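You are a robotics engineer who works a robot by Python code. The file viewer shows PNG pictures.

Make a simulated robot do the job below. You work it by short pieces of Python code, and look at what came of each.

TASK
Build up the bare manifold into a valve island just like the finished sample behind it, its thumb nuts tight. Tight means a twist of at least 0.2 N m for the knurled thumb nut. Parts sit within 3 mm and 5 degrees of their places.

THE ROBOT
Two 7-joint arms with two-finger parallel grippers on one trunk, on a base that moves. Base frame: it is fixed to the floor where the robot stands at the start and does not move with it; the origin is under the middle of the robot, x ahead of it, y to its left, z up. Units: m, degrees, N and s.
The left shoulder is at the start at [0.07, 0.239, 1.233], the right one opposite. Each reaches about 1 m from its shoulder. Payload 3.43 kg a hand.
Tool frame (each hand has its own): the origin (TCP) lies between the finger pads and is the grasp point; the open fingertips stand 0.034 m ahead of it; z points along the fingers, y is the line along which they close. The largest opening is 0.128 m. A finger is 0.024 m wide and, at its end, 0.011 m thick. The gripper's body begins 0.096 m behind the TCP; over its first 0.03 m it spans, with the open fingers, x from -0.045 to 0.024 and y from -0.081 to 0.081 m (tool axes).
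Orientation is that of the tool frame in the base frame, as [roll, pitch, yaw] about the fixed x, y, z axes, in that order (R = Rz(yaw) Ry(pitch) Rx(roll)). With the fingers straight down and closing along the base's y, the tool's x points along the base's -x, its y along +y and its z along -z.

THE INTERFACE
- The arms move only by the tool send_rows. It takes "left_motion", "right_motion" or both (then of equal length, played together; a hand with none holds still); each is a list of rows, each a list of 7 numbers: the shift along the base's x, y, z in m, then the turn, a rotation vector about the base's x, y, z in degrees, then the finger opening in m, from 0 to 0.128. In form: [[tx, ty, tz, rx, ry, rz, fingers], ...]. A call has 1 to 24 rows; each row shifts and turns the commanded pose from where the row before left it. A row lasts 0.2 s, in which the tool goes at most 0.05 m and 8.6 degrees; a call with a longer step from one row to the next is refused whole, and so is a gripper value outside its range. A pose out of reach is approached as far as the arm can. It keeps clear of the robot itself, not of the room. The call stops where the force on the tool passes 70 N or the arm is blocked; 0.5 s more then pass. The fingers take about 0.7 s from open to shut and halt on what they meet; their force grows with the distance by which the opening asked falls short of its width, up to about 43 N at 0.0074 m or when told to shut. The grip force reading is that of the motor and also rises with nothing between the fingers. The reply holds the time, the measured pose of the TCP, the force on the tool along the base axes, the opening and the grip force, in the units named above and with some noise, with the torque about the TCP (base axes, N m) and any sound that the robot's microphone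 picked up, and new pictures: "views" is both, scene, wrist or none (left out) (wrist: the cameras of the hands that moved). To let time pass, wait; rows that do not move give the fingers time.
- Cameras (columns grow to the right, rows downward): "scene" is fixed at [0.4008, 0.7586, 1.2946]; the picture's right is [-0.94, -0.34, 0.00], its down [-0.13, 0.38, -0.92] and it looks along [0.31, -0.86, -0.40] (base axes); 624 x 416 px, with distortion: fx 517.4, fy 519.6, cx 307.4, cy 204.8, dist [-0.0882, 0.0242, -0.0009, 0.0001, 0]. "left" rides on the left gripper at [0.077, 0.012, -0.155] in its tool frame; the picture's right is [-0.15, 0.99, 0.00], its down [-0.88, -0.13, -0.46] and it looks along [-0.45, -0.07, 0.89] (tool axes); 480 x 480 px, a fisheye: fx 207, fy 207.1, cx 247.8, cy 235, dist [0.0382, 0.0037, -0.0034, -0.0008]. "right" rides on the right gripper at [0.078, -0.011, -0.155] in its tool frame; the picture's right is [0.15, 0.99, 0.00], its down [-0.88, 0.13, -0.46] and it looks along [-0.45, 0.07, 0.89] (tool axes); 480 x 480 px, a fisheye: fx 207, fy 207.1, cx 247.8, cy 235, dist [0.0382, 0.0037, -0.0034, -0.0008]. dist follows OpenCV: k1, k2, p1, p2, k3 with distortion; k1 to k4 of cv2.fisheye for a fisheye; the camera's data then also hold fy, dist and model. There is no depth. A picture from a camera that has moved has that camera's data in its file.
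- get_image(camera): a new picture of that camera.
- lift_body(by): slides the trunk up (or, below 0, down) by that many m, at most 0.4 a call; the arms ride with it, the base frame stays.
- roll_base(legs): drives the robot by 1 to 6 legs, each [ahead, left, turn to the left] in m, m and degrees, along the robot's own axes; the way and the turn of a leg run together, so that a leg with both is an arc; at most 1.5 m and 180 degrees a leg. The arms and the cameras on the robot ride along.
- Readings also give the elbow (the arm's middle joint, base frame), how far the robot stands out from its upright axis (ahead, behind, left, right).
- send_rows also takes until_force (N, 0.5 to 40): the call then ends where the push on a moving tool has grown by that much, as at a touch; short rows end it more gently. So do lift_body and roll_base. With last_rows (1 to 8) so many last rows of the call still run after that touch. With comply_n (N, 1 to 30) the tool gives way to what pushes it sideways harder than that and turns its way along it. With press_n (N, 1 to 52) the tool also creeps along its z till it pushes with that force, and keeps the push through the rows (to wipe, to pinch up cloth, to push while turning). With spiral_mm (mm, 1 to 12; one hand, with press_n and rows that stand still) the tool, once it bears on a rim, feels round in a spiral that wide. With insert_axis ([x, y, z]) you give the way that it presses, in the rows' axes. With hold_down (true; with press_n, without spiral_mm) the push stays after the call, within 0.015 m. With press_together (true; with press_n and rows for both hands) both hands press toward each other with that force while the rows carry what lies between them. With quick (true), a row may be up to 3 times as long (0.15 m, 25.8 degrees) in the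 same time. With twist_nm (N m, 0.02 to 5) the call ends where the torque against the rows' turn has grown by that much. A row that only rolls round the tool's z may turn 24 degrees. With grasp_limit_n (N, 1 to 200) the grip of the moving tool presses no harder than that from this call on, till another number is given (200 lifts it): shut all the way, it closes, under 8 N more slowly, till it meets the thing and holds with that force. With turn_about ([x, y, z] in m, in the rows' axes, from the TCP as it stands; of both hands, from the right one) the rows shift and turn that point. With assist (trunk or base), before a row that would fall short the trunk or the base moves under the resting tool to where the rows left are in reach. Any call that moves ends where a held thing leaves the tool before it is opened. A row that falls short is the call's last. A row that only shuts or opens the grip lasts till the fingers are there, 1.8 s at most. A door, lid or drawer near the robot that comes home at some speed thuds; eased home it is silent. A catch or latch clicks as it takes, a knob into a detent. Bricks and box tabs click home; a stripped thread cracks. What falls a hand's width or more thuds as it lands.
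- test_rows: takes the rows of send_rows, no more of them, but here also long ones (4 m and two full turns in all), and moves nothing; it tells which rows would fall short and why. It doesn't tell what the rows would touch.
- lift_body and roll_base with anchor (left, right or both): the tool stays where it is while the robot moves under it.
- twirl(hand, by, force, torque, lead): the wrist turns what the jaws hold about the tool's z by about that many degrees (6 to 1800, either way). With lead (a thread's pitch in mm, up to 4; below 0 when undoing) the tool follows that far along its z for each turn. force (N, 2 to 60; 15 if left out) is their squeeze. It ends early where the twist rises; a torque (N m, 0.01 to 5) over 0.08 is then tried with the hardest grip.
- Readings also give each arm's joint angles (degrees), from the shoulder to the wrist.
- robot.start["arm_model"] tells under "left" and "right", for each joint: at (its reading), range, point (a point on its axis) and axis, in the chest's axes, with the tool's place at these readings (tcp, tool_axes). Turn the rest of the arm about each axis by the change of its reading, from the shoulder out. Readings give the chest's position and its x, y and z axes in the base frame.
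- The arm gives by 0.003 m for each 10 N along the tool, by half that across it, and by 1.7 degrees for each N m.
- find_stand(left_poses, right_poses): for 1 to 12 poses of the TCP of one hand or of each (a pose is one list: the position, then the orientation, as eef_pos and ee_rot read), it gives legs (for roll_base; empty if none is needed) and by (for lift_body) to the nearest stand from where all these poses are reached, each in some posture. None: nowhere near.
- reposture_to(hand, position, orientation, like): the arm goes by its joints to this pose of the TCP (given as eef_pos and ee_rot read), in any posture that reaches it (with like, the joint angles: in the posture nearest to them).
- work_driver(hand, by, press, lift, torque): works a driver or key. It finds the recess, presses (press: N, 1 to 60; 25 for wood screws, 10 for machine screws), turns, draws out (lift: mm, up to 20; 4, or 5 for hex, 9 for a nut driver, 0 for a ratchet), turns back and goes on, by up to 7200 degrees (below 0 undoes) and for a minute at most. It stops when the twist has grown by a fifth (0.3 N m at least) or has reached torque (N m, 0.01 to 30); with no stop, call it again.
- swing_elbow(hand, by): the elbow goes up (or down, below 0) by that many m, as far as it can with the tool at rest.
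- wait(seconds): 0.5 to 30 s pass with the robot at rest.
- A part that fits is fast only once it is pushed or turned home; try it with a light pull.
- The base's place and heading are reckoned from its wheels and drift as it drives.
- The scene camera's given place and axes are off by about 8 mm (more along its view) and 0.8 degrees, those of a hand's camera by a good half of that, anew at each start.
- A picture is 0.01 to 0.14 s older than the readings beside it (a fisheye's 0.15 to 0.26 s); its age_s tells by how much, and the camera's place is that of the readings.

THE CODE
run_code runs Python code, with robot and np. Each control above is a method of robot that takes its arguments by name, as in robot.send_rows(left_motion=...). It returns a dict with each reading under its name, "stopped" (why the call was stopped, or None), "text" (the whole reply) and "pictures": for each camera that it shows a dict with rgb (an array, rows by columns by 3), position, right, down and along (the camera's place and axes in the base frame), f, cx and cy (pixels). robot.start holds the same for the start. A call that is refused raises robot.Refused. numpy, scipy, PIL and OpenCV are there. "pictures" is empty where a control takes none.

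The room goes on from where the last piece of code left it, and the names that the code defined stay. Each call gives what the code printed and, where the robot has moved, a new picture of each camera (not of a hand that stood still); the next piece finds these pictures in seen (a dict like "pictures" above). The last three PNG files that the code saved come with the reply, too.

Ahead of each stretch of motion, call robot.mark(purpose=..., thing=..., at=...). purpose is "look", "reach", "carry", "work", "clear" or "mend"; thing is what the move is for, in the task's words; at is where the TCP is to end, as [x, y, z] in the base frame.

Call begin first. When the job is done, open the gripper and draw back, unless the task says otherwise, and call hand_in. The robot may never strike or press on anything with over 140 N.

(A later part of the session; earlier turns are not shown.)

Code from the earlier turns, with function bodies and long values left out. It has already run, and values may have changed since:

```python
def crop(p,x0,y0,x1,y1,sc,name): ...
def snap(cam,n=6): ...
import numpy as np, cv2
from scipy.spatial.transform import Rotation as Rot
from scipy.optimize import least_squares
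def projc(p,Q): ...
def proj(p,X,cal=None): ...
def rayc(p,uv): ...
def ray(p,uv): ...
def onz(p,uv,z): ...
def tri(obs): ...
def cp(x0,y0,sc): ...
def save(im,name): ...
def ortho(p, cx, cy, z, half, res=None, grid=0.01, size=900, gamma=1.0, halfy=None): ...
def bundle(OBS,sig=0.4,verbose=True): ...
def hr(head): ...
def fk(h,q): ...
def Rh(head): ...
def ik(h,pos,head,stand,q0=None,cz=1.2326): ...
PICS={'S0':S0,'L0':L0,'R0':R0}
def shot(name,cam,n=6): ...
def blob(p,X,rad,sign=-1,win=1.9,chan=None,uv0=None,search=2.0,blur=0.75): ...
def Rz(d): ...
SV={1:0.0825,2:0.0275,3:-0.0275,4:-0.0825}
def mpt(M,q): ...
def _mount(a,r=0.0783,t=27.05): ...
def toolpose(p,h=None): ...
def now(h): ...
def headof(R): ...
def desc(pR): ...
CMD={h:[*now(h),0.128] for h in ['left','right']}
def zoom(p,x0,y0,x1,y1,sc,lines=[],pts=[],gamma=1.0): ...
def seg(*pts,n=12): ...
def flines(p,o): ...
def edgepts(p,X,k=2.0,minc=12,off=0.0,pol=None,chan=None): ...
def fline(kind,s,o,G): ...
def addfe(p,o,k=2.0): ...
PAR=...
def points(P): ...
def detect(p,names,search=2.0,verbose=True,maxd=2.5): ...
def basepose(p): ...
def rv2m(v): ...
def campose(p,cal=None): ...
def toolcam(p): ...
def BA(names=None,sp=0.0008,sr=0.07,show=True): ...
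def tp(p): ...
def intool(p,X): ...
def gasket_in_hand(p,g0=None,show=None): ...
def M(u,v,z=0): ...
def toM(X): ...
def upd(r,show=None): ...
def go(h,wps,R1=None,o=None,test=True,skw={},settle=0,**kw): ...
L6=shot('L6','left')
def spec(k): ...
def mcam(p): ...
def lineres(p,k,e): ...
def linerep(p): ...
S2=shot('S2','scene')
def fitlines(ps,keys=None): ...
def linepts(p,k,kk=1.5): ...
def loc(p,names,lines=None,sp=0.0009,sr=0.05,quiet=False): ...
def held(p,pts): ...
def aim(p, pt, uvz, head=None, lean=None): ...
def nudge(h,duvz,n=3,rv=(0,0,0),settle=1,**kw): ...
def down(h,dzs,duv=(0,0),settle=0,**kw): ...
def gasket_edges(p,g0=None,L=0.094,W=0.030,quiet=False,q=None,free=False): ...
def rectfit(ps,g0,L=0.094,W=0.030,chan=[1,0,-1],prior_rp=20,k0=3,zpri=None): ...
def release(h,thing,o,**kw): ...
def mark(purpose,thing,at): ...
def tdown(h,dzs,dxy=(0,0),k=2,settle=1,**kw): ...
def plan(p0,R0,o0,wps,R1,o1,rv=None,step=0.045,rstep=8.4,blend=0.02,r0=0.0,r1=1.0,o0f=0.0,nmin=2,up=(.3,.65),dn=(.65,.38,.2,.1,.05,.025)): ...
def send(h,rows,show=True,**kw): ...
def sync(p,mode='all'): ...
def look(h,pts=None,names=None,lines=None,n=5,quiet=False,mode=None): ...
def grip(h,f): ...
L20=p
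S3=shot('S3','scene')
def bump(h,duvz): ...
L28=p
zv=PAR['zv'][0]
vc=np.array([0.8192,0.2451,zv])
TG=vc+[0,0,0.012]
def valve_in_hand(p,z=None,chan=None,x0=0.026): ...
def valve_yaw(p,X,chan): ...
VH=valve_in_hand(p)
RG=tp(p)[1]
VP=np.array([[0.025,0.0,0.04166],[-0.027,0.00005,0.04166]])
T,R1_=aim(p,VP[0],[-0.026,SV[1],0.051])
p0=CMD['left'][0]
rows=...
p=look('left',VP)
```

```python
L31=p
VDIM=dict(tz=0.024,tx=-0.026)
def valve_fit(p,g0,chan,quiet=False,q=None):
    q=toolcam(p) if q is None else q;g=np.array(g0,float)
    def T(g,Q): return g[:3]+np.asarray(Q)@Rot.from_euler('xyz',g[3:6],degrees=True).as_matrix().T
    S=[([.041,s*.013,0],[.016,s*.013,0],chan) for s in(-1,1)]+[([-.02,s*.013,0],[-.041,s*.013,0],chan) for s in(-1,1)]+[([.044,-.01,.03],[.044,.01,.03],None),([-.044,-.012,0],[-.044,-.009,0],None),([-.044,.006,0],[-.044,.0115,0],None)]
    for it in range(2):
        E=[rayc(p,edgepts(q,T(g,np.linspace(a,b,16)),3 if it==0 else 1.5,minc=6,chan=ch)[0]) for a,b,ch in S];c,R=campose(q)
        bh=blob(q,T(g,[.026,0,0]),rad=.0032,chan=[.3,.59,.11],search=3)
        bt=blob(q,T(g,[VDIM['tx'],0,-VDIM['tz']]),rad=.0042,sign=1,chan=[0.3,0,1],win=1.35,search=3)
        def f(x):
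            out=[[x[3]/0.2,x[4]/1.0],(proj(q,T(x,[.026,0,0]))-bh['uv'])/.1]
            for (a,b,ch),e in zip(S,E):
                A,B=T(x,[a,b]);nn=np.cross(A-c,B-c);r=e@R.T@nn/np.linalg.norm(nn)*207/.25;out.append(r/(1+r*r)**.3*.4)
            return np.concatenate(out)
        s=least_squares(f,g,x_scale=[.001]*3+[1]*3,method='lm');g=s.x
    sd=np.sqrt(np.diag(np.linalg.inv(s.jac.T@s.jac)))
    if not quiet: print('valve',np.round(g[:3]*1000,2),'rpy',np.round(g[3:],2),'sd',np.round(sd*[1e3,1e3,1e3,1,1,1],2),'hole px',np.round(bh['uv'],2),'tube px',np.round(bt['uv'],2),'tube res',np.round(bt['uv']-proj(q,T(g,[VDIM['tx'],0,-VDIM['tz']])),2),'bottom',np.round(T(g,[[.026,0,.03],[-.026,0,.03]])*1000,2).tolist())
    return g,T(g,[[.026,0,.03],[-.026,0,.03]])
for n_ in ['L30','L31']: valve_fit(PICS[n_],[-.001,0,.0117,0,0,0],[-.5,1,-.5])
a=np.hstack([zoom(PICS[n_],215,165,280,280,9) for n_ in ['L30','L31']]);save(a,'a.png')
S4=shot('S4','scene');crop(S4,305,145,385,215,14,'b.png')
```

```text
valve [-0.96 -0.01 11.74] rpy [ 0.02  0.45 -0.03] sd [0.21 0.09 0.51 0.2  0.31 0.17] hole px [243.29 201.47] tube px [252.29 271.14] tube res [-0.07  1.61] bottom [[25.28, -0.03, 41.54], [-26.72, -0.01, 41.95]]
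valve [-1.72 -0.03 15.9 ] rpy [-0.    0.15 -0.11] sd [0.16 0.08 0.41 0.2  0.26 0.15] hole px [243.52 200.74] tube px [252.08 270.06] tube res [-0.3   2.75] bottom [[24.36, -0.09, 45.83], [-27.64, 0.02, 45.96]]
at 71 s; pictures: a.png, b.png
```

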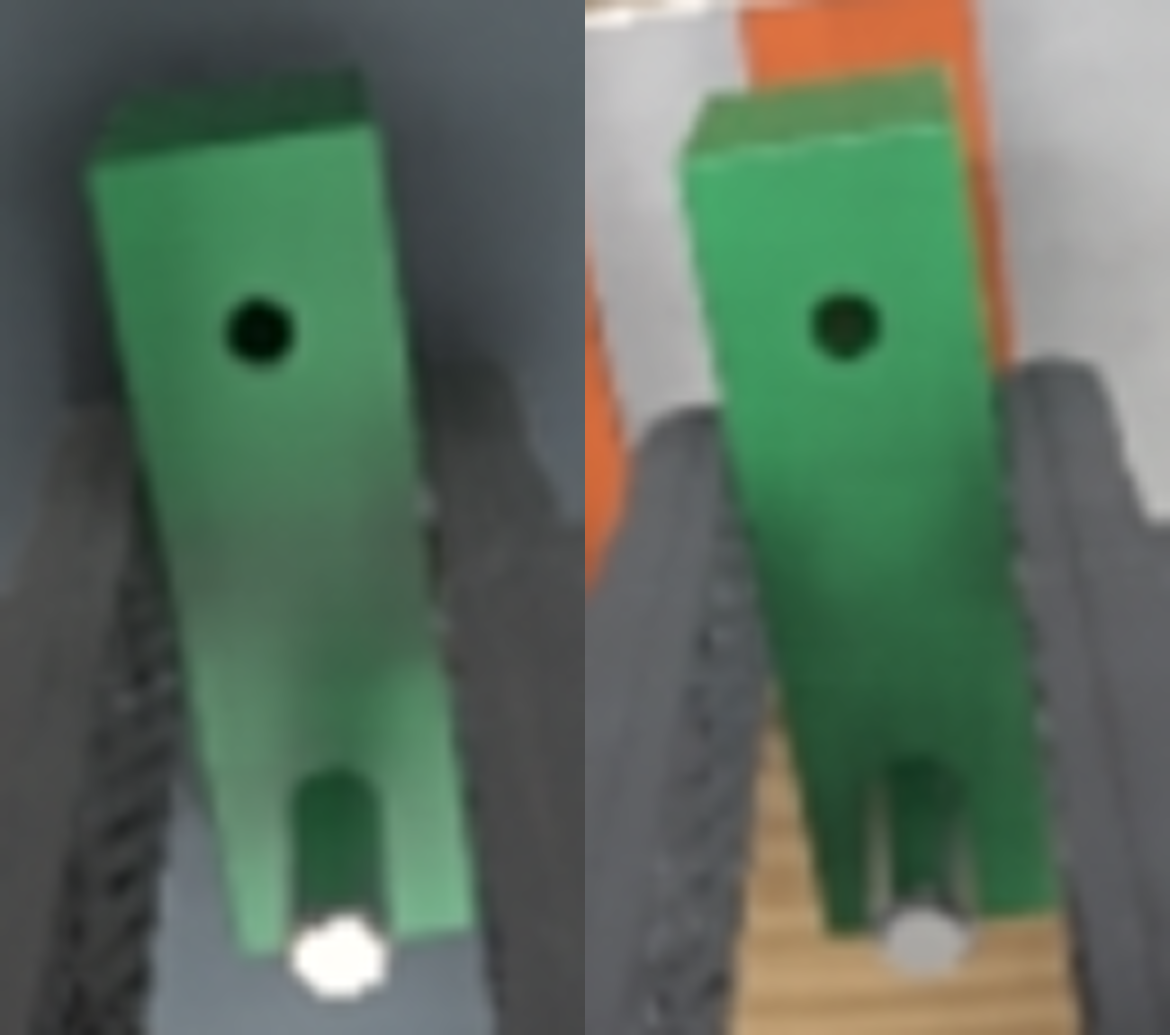

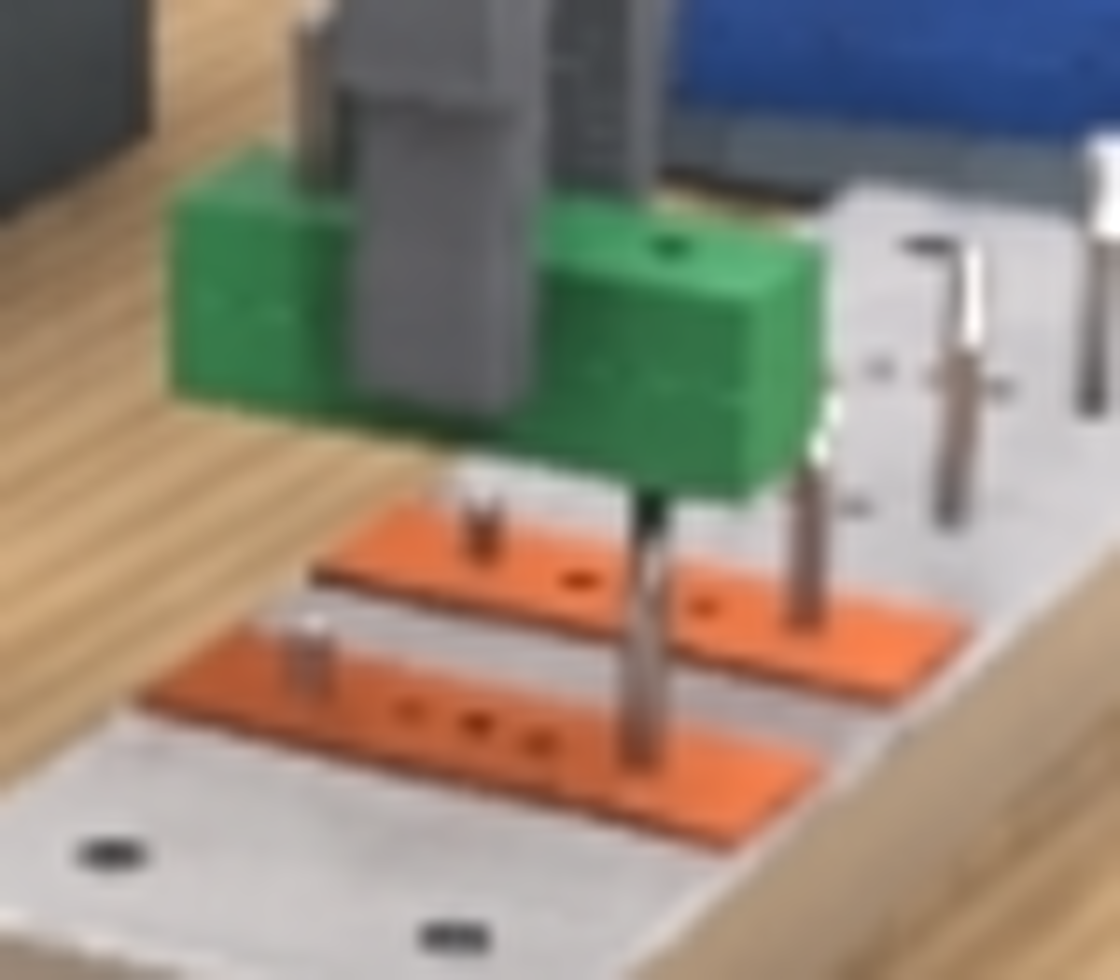

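```python
def tri2(p,S,X,**kw):
    b1=blob(p,X,search=3,**kw);b2=blob(S,X,search=2,**kw);Y,e=tri([(p,b1['uv']),(S,b2['uv'])])
    print('tri uvz',np.round(toM(Y)*1000,2),'in tool',np.round(intool(p,Y)*1000,2),'res',np.round(e,2),'amp',round(b1['amp']),round(b2['amp']));return Y
a,R=tp(L6);tri2(L6,S2,a+R@[.02325,0,.0306],**spec('g_0'))
tri2(L20,S3,M(-.0227,.0525,.0046),**spec('g_0'))
tri2(L20,S3,M(-.001,.0825,.003),**spec('g_2'))
tri2(L31,S4,M(.01,.027,.003),**spec('g_2'))
a,R=tp(L31);Y=tri2(L31,S4,a+R@[.025,0,.0137],rad=.0032,chan=[0,1,0])
```

```text
tri uvz [-25.29  81.31  56.01] in tool [24.33 -0.39 31.63] res [-0.68 -1.39 -3.05 -0.97] amp 109 -29
tri uvz [-24.78  51.91   5.09] in tool [22.04 25.34 91.43] res [-0.7  -1.51 -2.65 -0.81] amp 106 -44
tri uvz [-1.47 81.84  8.47] in tool [-1.22 55.32 88.13] res [0.33 0.79 1.26 0.55] amp 70 16
tri uvz [11.96 27.55  2.87] in tool [-13.42 -53.46  89.41] res [0.58 1.15 1.97 0.65] amp 77 -38
tri uvz [-26.47  80.88  78.68] in tool [24.91  0.08 13.7 ] res [0.03 0.05 0.13 0.04] amp 104 94
at 71 s; pictures: none, as the robot has not moved
```

```python
VP=np.array([[0.02495,0.0,0.0437],[-0.02705,0.00005,0.0437]])
down('left',[.7,.6,.5,.4],duv=(0.0003,0.0003),until_force=4,settle=1)
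p=look('left',VP);valve_in_hand(p,0.0137)
```

```text
left t 71.7 pos [0.6455, -0.1317, 0.9815] F [-0.4, -0.2, -0.8] Fm None T [0.03, 0.0, 0.01] op 0.0254 g 34.8 stop None
L32 13 rms 0.06 {'far': -0.0, 'near': 0.13, 'left': 0.09, 'right': -0.02, 'mL': -0.05, 'mR': 0.05, 'mLn': -0.02, 'mRn': 0.04, 'tab': 0.01} fix [ 1.6 -0.5  0.4] [-0.    0.01 -0.03] sd [0.16 0.14 0.08]
held [[-25.9, 82.09, 47.09], [26.1, 82.43, 47.01]]
true tcp [ 644.9 -132.8  981.1] head -10.16 lean [-0.1  -0.01] | uvz [-0.88 82.25 90.75] | minus cmd uvz [-0.18 -0.55  0.29] [-0.01  0.1   0.32]
valve hole in hand [24.95  0.06 13.7 ] rad 3.16 amp 84 err 3.1
at 72 s; pictures: scene
```

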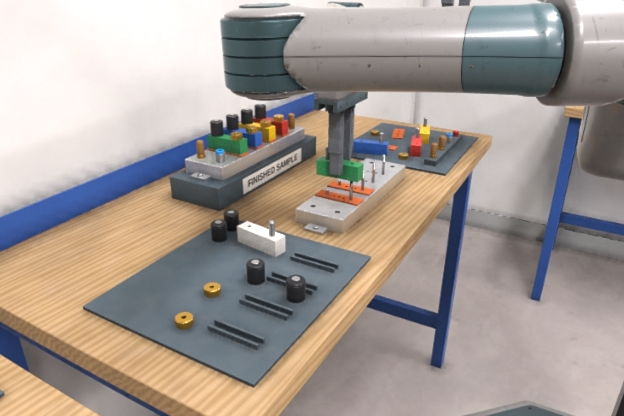

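```python
down('left',[.6,.7,.8,1,1,1.2,1.5,2,3,4,4,4,3,2.5,1.7],duv=(0.0001,0.0001),until_force=5)
p=look('left',VP)
crop(p,160,140,340,320,6,'b.png')
```

```text
left t 74.8 pos [0.6449, -0.1318, 0.9611] F [0.8, 1.5, -2.8] Fm None T [0.05, -0.03, -0.03] op 0.0254 g 34.6 stop stopped in row 13 (left hand): the force on the tool changed by as much as was asked; the commanded pose now lies on the row's line, as far along as the tool got
L33 12 rms 0.09 {'far': -0.04, 'near': 0.2, 'left': -0.12, 'right': -0.05, 'mL': -0.03, 'mR': 0.03, 'mLn': -0.03, 'mRn': 0.09, 'tab': 0.08} fix [ 0.3 -0.9 -0.7] [-0.05  0.04  0.01] sd [0.16 0.14 0.09]
held [[-26.16, 82.09, 27.78], [25.84, 82.34, 27.72]]
true tcp [ 644.6 -132.9  961.8] head -10.26 lean [-0.04  0.13] | uvz [-1.16 82.1  71.45] | minus cmd uvz [-0.56 -0.8   7.79] [0.13 0.04 0.22]
at 75 s; pictures: scene, left, b.png
```

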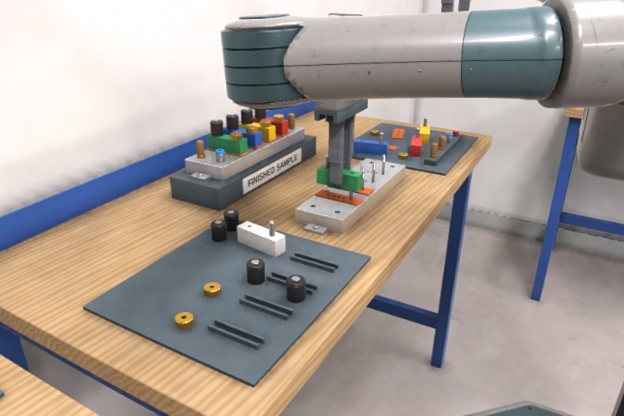

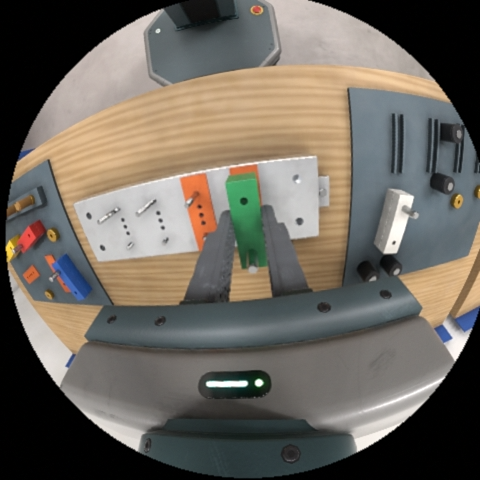

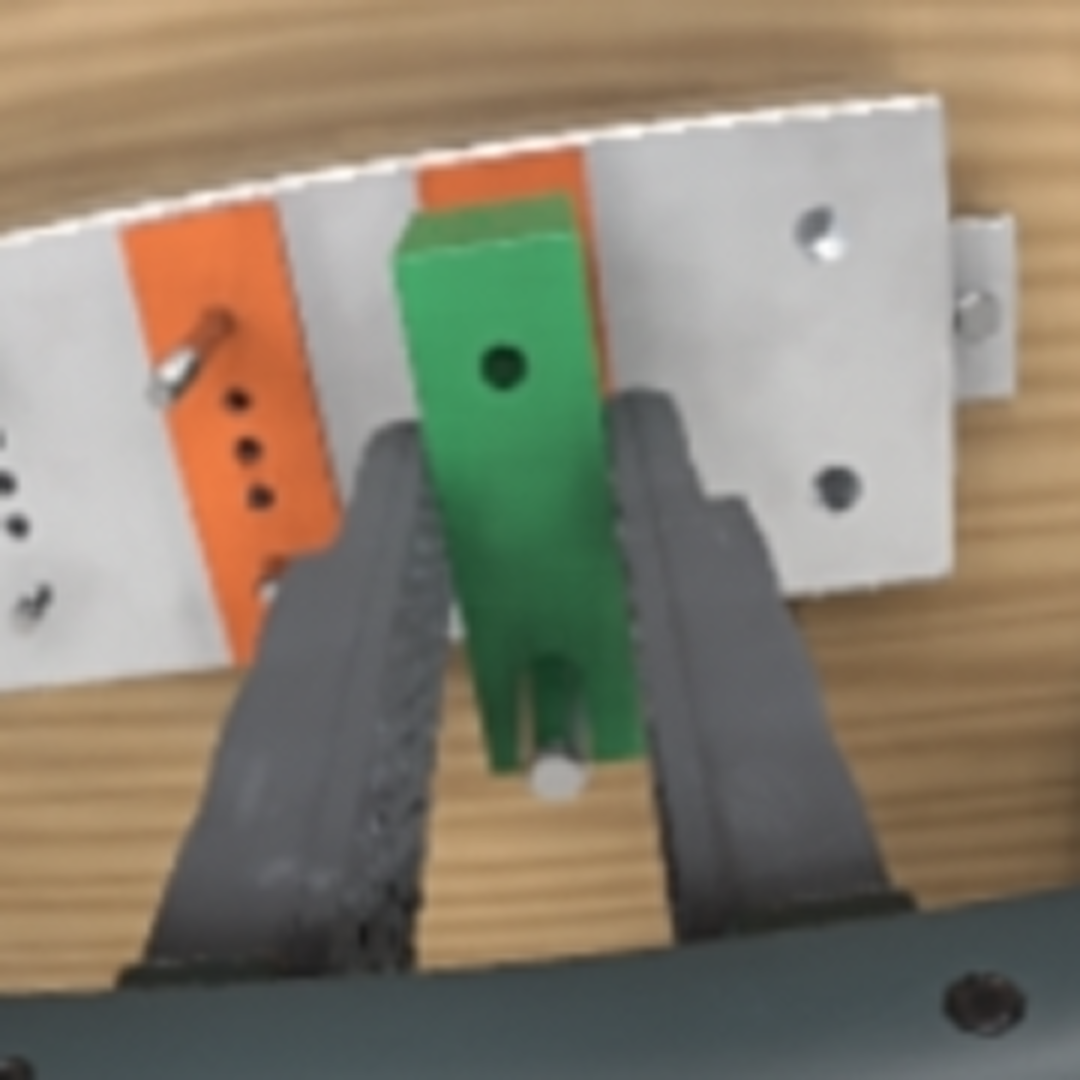

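```python
sync(p,'z')
down('left',[1.5,2.5,3,3,2.5,2,1.3,1.2,1.2,1.5,1.5,1.3,1,.8,.7,.7,.7,.7,.7],duv=(0.0002,0.0005),until_force=8)
p=look('left',VP);valve_in_hand(p,0.0137)
crop(p,160,140,340,320,6,'b.png');S=shot('S5','scene');crop(S,305,145,385,215,14,'a.png')
```

```text
true tcp [ 644.6 -132.9  961.8] head -10.26 lean [-0.04  0.13] | uvz [-1.16 82.1  71.45] | minus cmd uvz [-0.56 -0.8   7.79] [0.13 0.04 0.22]
left t 78.8 pos [0.6445, -0.1321, 0.9376] F [-0.5, 1.8, 5.4] Fm None T [-0.04, -0.2, -0.04] op 0.0254 g 34.5 stop None
L34 12 rms 0.14 {'far': 0.02, 'near': 0.27, 'left': -0.11, 'right': -0.02, 'mL': -0.09, 'mR': 0.0, 'mLn': -0.05, 'tab': 0.12} fix [ 1.  -0.3 -0.4] [-0.    0.04 -0.01] sd [0.15 0.12 0.08]
held [[-26.26, 82.1, 3.46], [25.73, 82.4, 3.75]]
true tcp [ 644.2 -132.6  937.6] head -10.21 lean [ 0.3 -0.1] | uvz [-1.55 82.26 47.3 ] | minus cmd uvz [-1.15 -1.14  3.64] [-0.1  -0.3   0.27]
valve hole in hand [36.89 -0.8  13.7 ] rad 12.88 amp 42 err 5.6
at 79 s; pictures: scene, left, b.png, a.png
```

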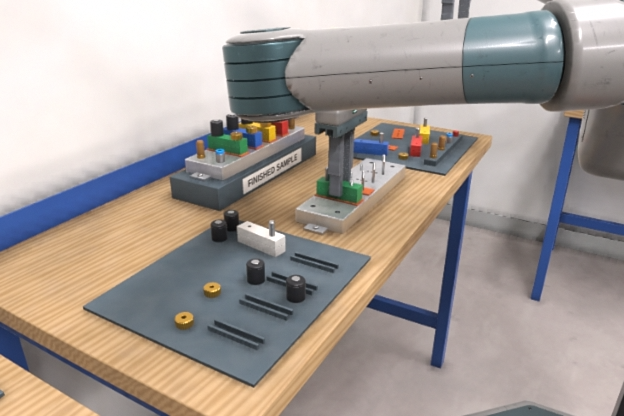

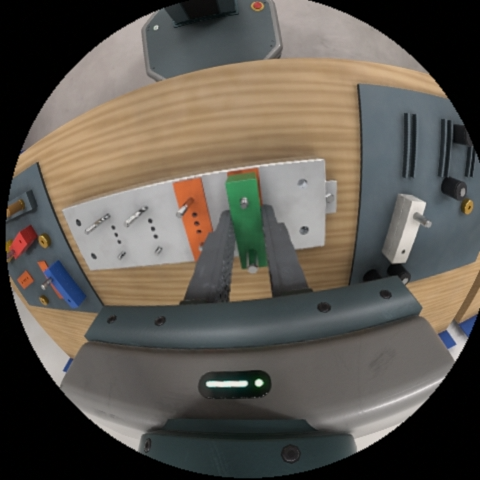

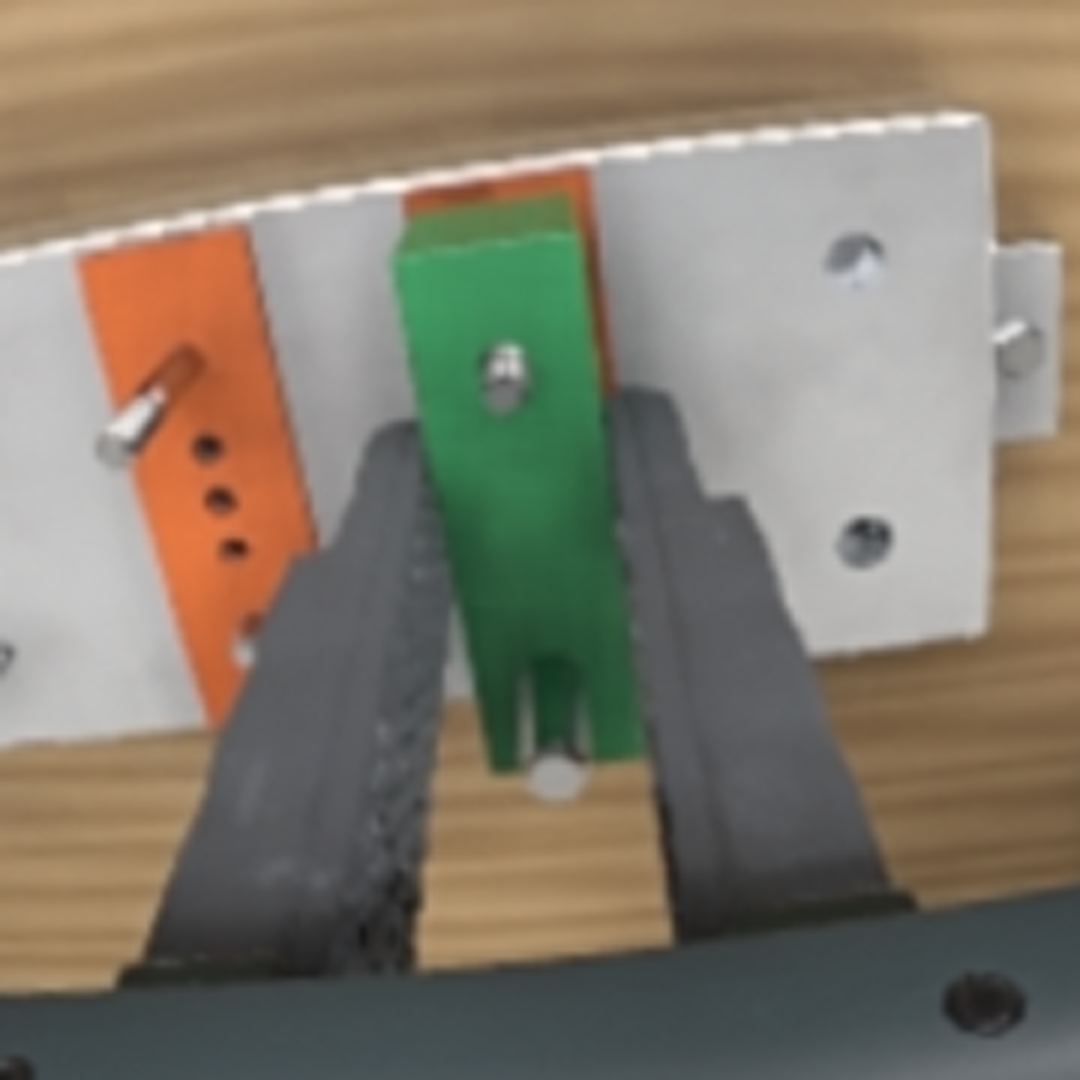

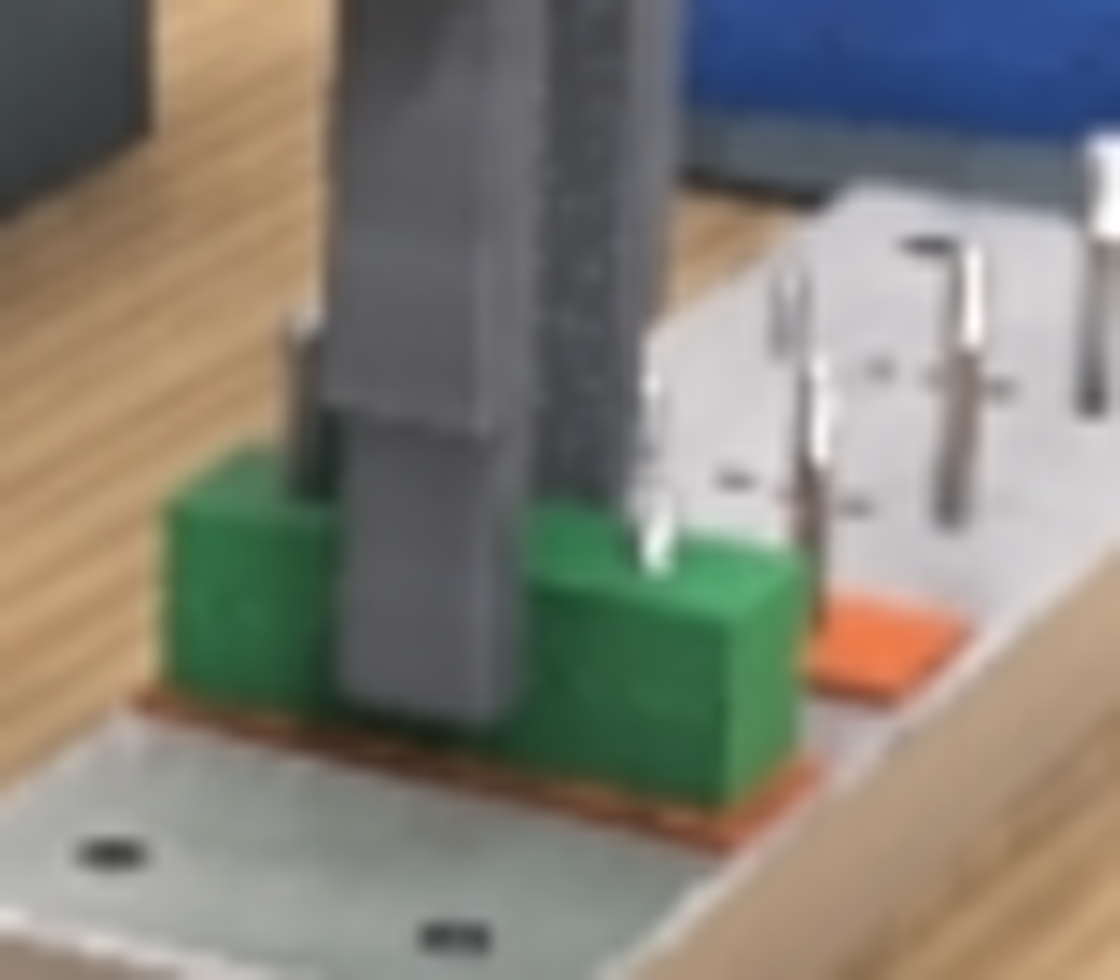

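```python
bump('left',[-0.4,-0.5,1.0])
release('left','green valve',0.038)
zn=PAR['zn'][0];nc=np.r_[PAR['n1'],zn];TG=nc+[0,0,0.0243];p0=CMD['left'][0]
mark('reach','thumb nut',TG)
go('left',[[p0[0],p0[1],0.998],[TG[0],TG[1],0.975],TG+[0,0,0.016]],35.0,0.038,blend=0.025,r0=0.14,r1=0.85,dn=(.6,.33,.17,.08,.04))
p=look('left',names=['c','vW','n1','n2'],lines=['mL','mLn','tab']);print(intool(p,nc)*1000)
crop(p,190,170,310,290,8,'b.png')
```

```text
left t 80.2 pos [0.6445, -0.1325, 0.9377] F [0.2, -0.2, 0.1] Fm [-0.32, -0.3, 0.04] T [-0.02, -0.04, 0.04] op 0.0373 g 0.1 stop None
left t 84.5 pos [0.7403, 0.2122, 0.9183] F [0.7, -0.3, -0.2] Fm None T [-0.02, 0.01, 0.02] op 0.0373 g 0.1 stop None
L35 7 rms 0.05 {'mLn': -0.67} fix [0.4 0.3 0.1] [ 0.03 -0.02 -0.04] sd [0.15 0.13 0.11]
true tcp [739.2 212.3 918.9] head 35.19 lean [0.08 0.12] | uvz [ 29.11 438.7   28.61] | minus cmd uvz [0.06 0.04 0.14] [ 0.12 -0.08  0.19]
[ 0.1673 -0.0255 40.4425]
at 84 s; pictures: scene, left, b.png
```

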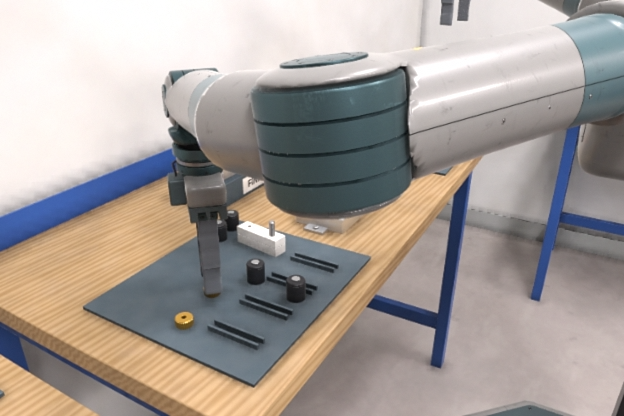

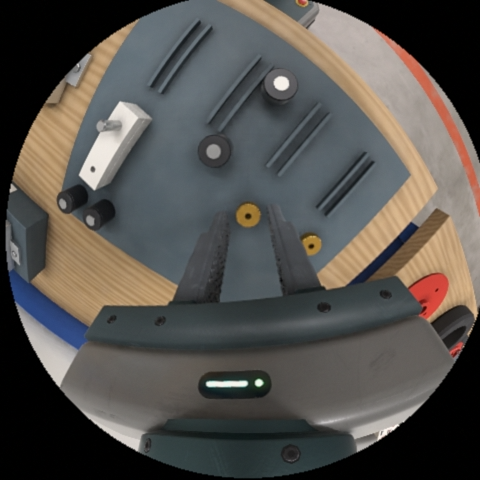

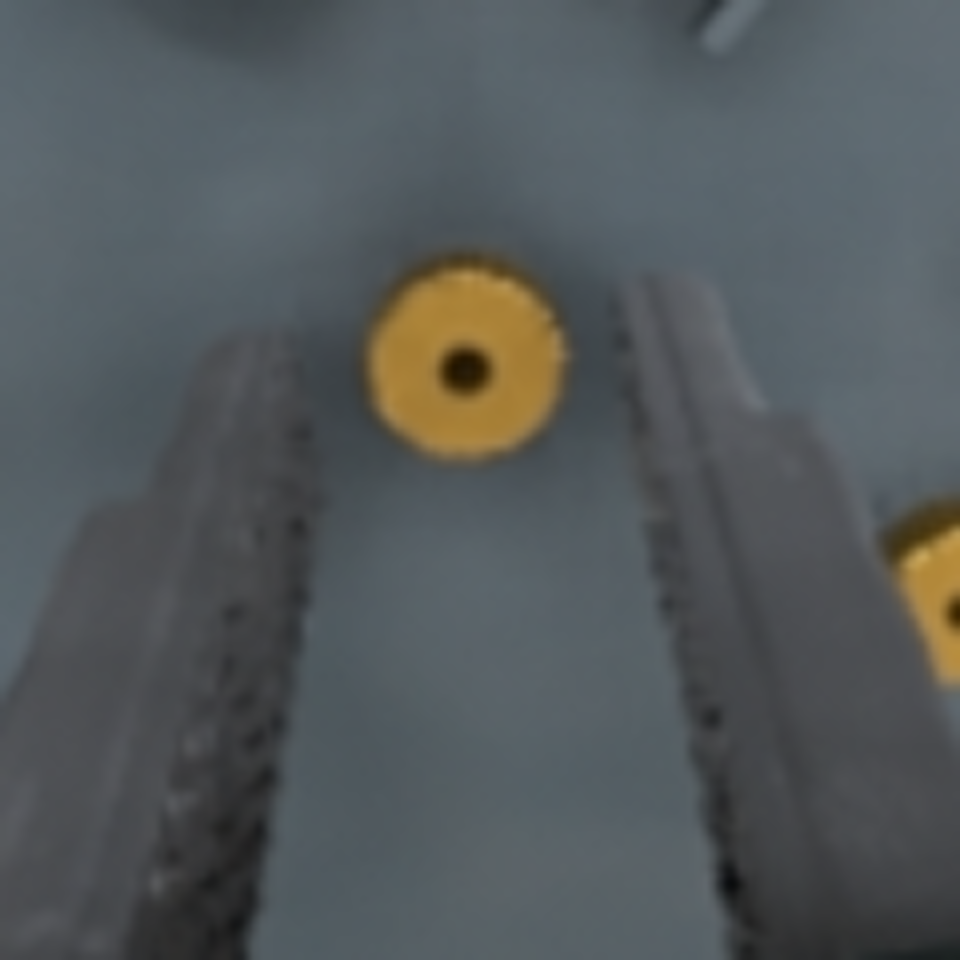

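```python
tdown('left',[2.5,4,4,3,2,1.1,.5],(0.0,0.0),settle=1)
p=look('left',names=['c','vW','n1','n2'],lines=[]);print(intool(p,nc)*1000)
```

```text
left t 86.2 pos [0.7373, 0.2132, 0.9001] F [0.4, 0.3, 0.3] Fm None T [0.02, -0.04, 0.0] op 0.0373 g 0.0 stop None
L36 6 rms 0.04 {} fix [ 0.6 -0.5  0.2] [0.02 0.   0.06] sd [0.14 0.12 0.1 ]
true tcp [738.8 212.5 901.9] head 35.21 lean [0.01 0.13] | uvz [ 28.66 438.86  11.62] | minus cmd uvz [-0.4   0.19  0.25] [ 0.13 -0.01  0.21]
[-0.1083 -0.4617 23.4501]
at 86 s; pictures: scene, left
```

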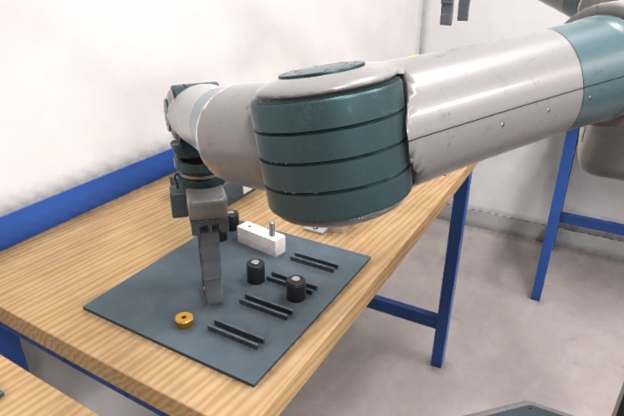

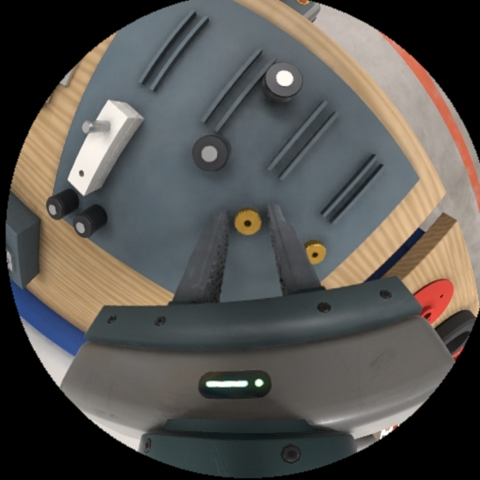

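```python
grip('left',15)
p=look('left',names=['c','vW','n2'],lines=[],mode='pos')
def nut_in_hand(p,z):
    q=toolcam(p);b=blob(q,[0,0,z],search=3,**spec('n'));X=onz(q,b['uv'],z);print('nut in hand',np.round(X*1000,2),'rad %.2f amp %.0f'%(b['rad']*1000,b['amp']));return X
NH=nut_in_hand(p,tp(p)[0][2]-zn)
NB=NH+[0,0,0.012]
T,R1_=aim(p,NB,[-0.026,SV[1],0.051],head=35.0);p0=CMD['left'][0]
mark('carry','thumb nut',T-[0,0,0.008])
go('left',[[p0[0],p0[1],0.985],[T[0],T[1],1.0],T],R1_,blend=0.025,step=0.04,dn=(.65,.38,.2,.1,.05,.025),settle=1)
STAT=['h3','h4','c','vW','n2','n3','vB','vR']
p=look('left',[NB]);nut_in_hand(p,NH[2])
crop(p,190,170,310,290,8,'b.png')
```

```text
left t 87.6 pos [0.7372, 0.2136, 0.8998] F [0.9, 1.0, -0.1] Fm [0.04, 0.05, 0.08] T [0.02, -0.01, 0.0] op 0.0229 g 11.8 stop None
L37 5 rms 0.04 {} fix [-0.6 -0.8 -1.1] [ 0.01 -0.   -0.06] sd [0.14 0.12 0.1 ]
true tcp [738.  212.6 901.1] head 35.20 lean [-0.3   0.08] | uvz [ 27.9  438.75  10.8 ] | minus cmd uvz [-1.15  0.08 -0.57] [0.08 0.3  0.2 ]
nut in hand [-0.66 -0.04 22.63] rad 3.18 amp 102
left t 91.8 pos [0.6199, -0.1302, 0.9773] F [-0.2, -1.2, -0.5] Fm None T [-0.01, 0.01, -0.01] op 0.0229 g 12.7 stop None
L38 7 rms 0.06 {'far': -0.12, 'near': 0.13, 'left': -0.07, 'right': -0.03, 'mL': -0.02, 'mR': 0.01, 'mLn': 0.07, 'tab': -0.18} fix [-0.3 -0.8  0.6] [-0.07 -0.02 -0.03] sd [0.21 0.17 0.13]
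held [[-25.62, 80.65, 52.92]]
true tcp [ 619.8 -130.2  977.9] head 35.18 lean [-0.13 -0.02] | uvz [-26.03  80.23  87.55] | minus cmd uvz [ 0.46 -1.82  1.92] [-0.02  0.13  0.18]
nut in hand [-0.8  -0.09 22.63] rad 3.23 amp 79
at 92 s; pictures: scene, left, b.png
```

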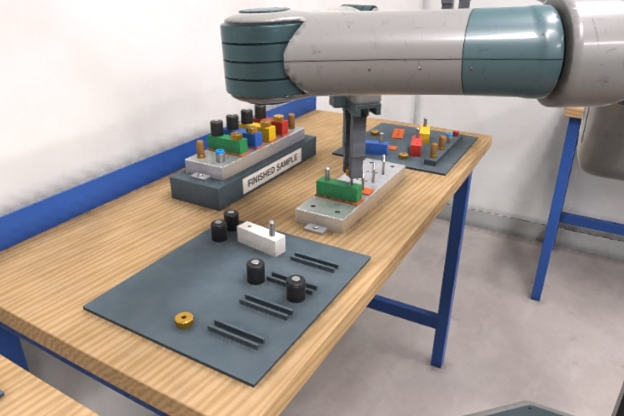

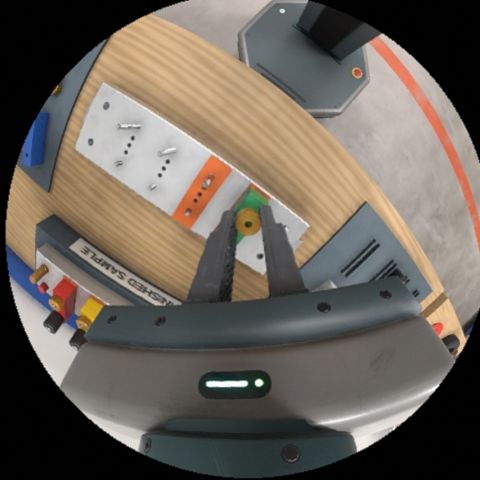

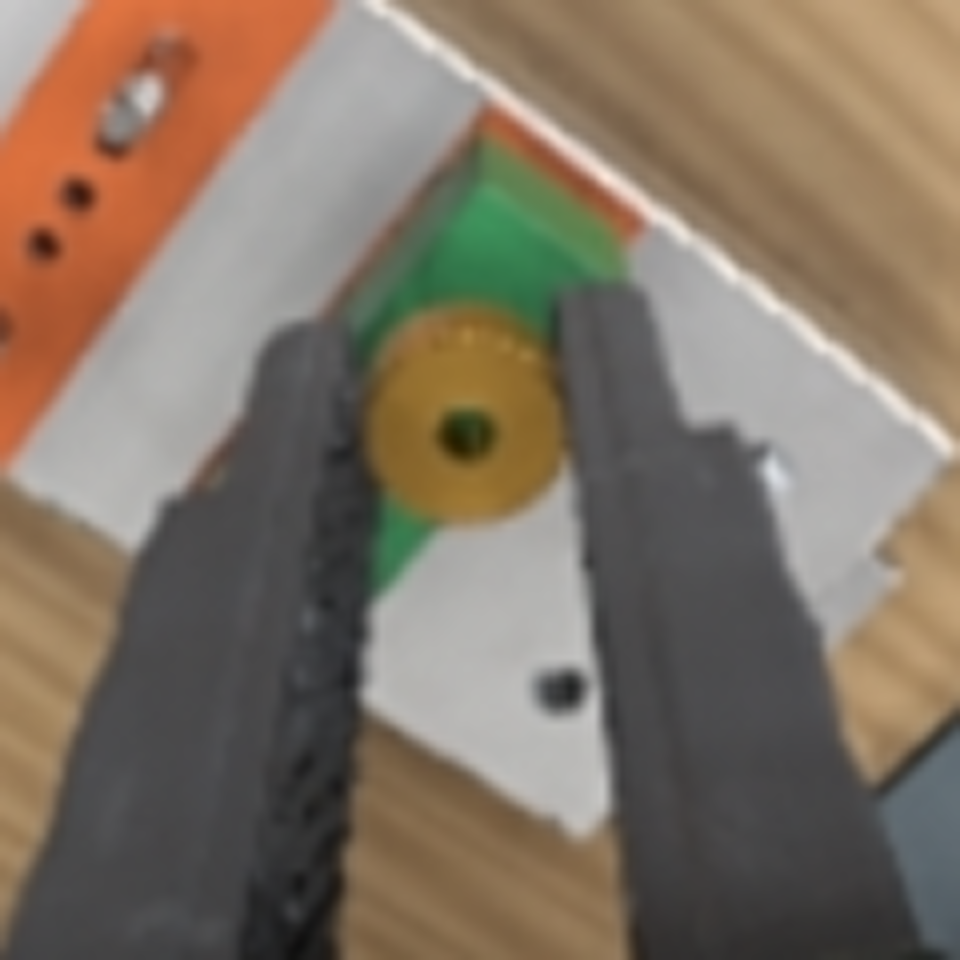

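```python
NB=np.array([-0.0007,0,0.0346])
down('left',[1.5,2,1.5,1,.5],duv=(0,0.0006),until_force=4,settle=1)
p=look('left',[NB])
```

```text
left t 93.2 pos [0.6217, -0.1283, 0.9696] F [0.2, 1.2, -0.6] Fm None T [-0.01, 0.01, 0.02] op 0.0229 g 12.6 stop None
L39 7 rms 0.07 {'far': -0.16, 'near': 0.14, 'left': 0.09, 'right': -0.07, 'mL': -0.0, 'mR': -0.05, 'mLn': 0.01, 'tab': -0.15} fix [-0.7  0.6  0.3] [-0.03 -0.01 -0.07] sd [0.2  0.16 0.13]
held [[-25.14, 83.06, 45.99]]
true tcp [ 620.7 -127.9  970.9] head 35.20 lean [-0.1  -0.03] | uvz [-25.57  82.59  80.59] | minus cmd uvz [ 0.92 -0.06  1.46] [-0.03  0.1   0.2 ]
at 93 s; pictures: scene, left
```

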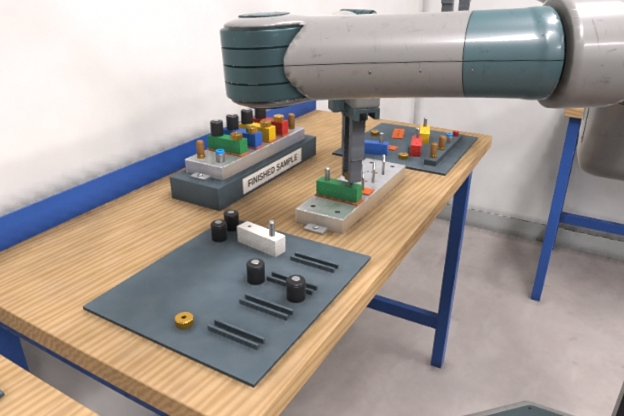

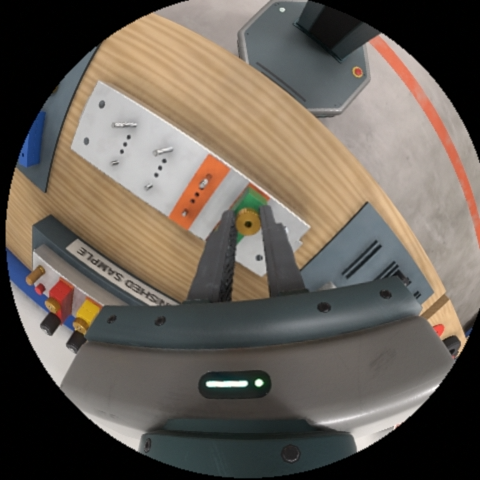

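```python
down('left',[.1,.3,.4,.5,.6,.7,.7,.7,.7,.7,.7,.7,.7,.7,.7,.7,.7,.7,.7],duv=(-0.0006,-0.0005),until_force=4)
p=look('left',[NB]);nut_in_hand(p,NH[2])
crop(p,190,170,310,290,8,'b.png');S=shot('S6','scene');crop(S,305,145,385,215,14,'a.png')
```

```text
left t 97.3 pos [0.62, -0.1282, 0.9605] F [0.4, 0.2, -0.1] Fm None T [0.06, 0.04, -0.02] op 0.0229 g 12.2 stop stopped in row 18 (left hand): the force on the tool changed by as much as was asked; the commanded pose now lies on the row's line, as far along as the tool got
L40 6 rms 0.06 {'far': -0.1, 'near': 0.14, 'left': -0.06, 'right': -0.04, 'mL': 0.03, 'mR': -0.06, 'mLn': 0.0, 'tab': -0.13} fix [ 0.4 -0.7 -0. ] [-0.03 -0.02 -0.07] sd [0.2  0.18 0.12]
held [[-26.18, 82.74, 36.77]]
true tcp [ 619.6 -128.1  961.7] head 35.18 lean [-0.18  0.05] | uvz [-26.56  82.23  71.37] | minus cmd uvz [0.54 0.07 3.24] [0.05 0.18 0.18]
nut in hand [-0.95 -0.08 22.63] rad 3.28 amp 79
at 97 s; pictures: scene, left, b.png, a.png
```

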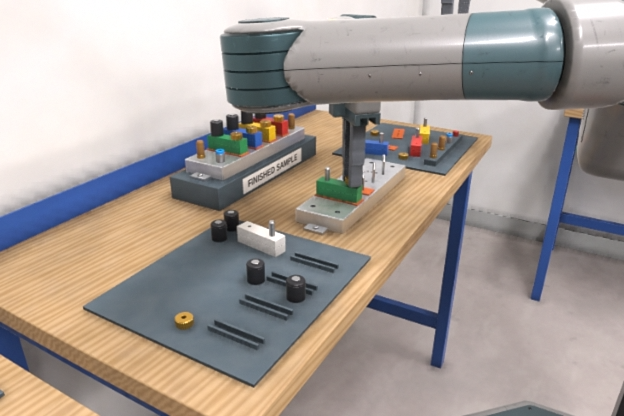

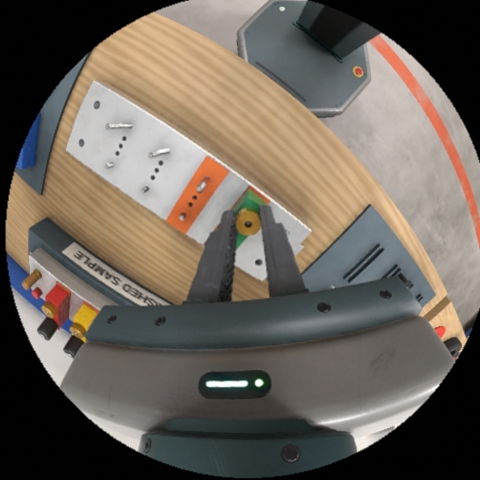

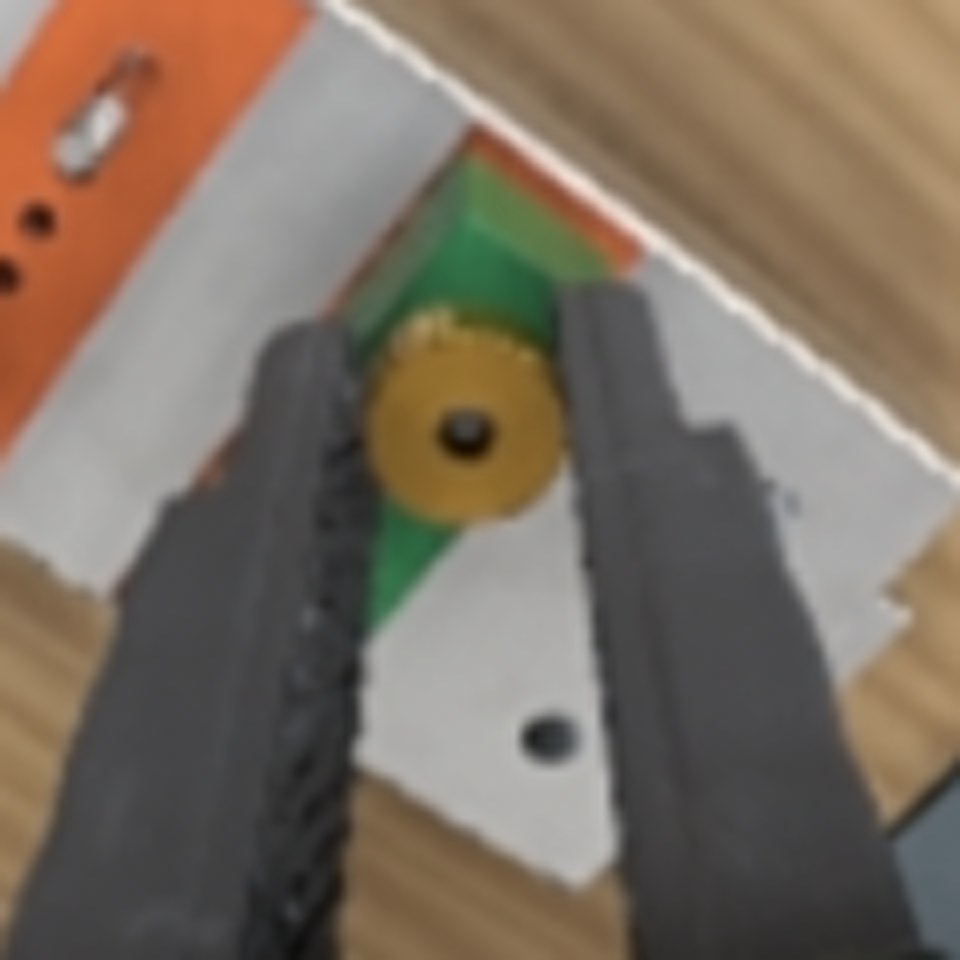

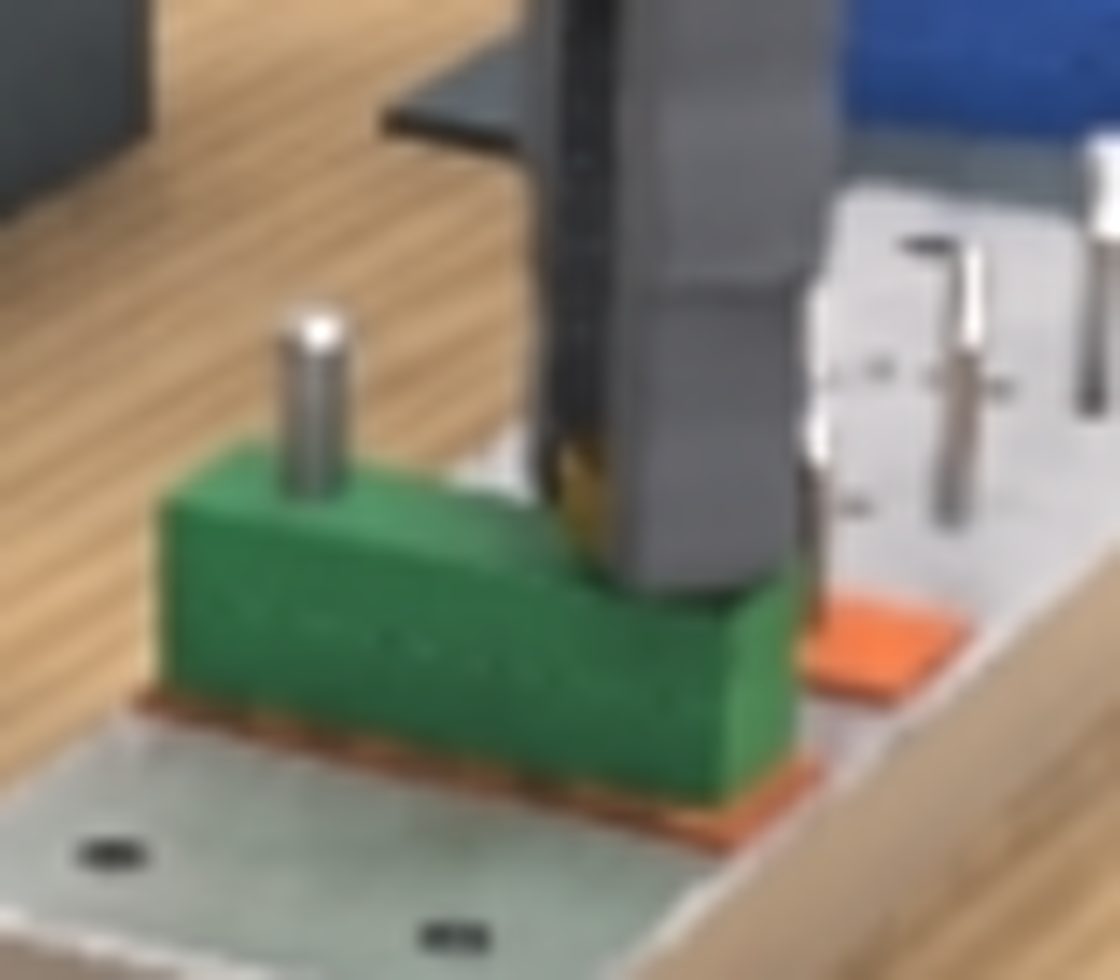

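```python
mark('work','thumb nut',M(-0.026,SV[1],0.068))
r=upd(robot.twirl(hand='left',by=900,force=15,torque=0.33,lead=0.8),'left');print(r['text'])
p=look('left');
crop(p,190,170,310,290,8,'b.png');S=shot('S7','scene');crop(S,305,145,385,215,14,'a.png')
```

```text
left t 137.3 pos [0.6208, -0.1288, 0.9604] F [0.3, -0.4, 0.6] Fm [-0.91, 0.06, -0.05] T [0.02, 0.0, 0.01] op 0.0357 g 0.1 stop None
  extra {'fingers rolled': 900.0, 'strokes': 7}
t: 137.3
left_eef_pos: [0.6208, -0.1288, 0.9604]
left_ee_rot: [179.3, 0.3, -144.9]
left_wrist_force: [0.3, -0.4, 0.6]
left_mean force: [-0.91, 0.06, -0.05]
left_ft_torque: [0.02, 0.0, 0.01]
left_opening: 0.0357
left_grasp_force: 0.1
left_joint angles: [76.9, 27.9, -78.5, 117.0, -97.9, 100.4, -46.9]
left_elbow: [0.6342, 0.2054, 1.1441]
right_eef_pos: [0.4839, -0.4778, 1.2318]
right_ee_rot: [-180.0, -0.1, 169.2]
right_wrist_force: [0.0, 0.0, 0.3]
right_mean force: [0.25, -0.07, -0.3]
right_ft_torque: [-0.04, -0.01, -0.02]
right_opening: 0.1279
right_grasp_force: 0.2
right_joint angles: [104.3, 53.8, -64.6, 121.6, -61.2, 115.5, -103.6]
right_elbow: [0.3326, -0.7358, 1.3108]
trunk travel left (down, up): [-0.708, 0.232]
robot x, y, heading: [0.105, -0.1143, -10.6]
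stands out: [0.571, 0.299, 0.482, 0.648]
chest position: [0.112, -0.1161, 1.2278]
chest axes: [[0.9825, -0.1864, -0.004], [0.1864, 0.9825, 0.0008], [0.0038, -0.0015, 1.0]]
fingers rolled: 900.0
strokes: 7
L41 6 rms 0.06 {'far': -0.16, 'near': 0.2, 'left': -0.02, 'right': -0.13, 'mL': -0.07, 'mR': -0.18, 'mLn': -0.02, 'tab': -0.2} fix [-0.2  0.  -0.8] [-0.11 -0.02 -0.1 ] sd [0.2  0.18 0.12]
true tcp [ 620.7 -128.   960.7] head 35.14 lean [-0.1   0.63] | uvz [-25.57  82.54  70.4 ] | minus cmd uvz [1.52 0.39 2.27] [0.63 0.1  0.14]
at 137 s; pictures: scene, left, b.png, a.png
```

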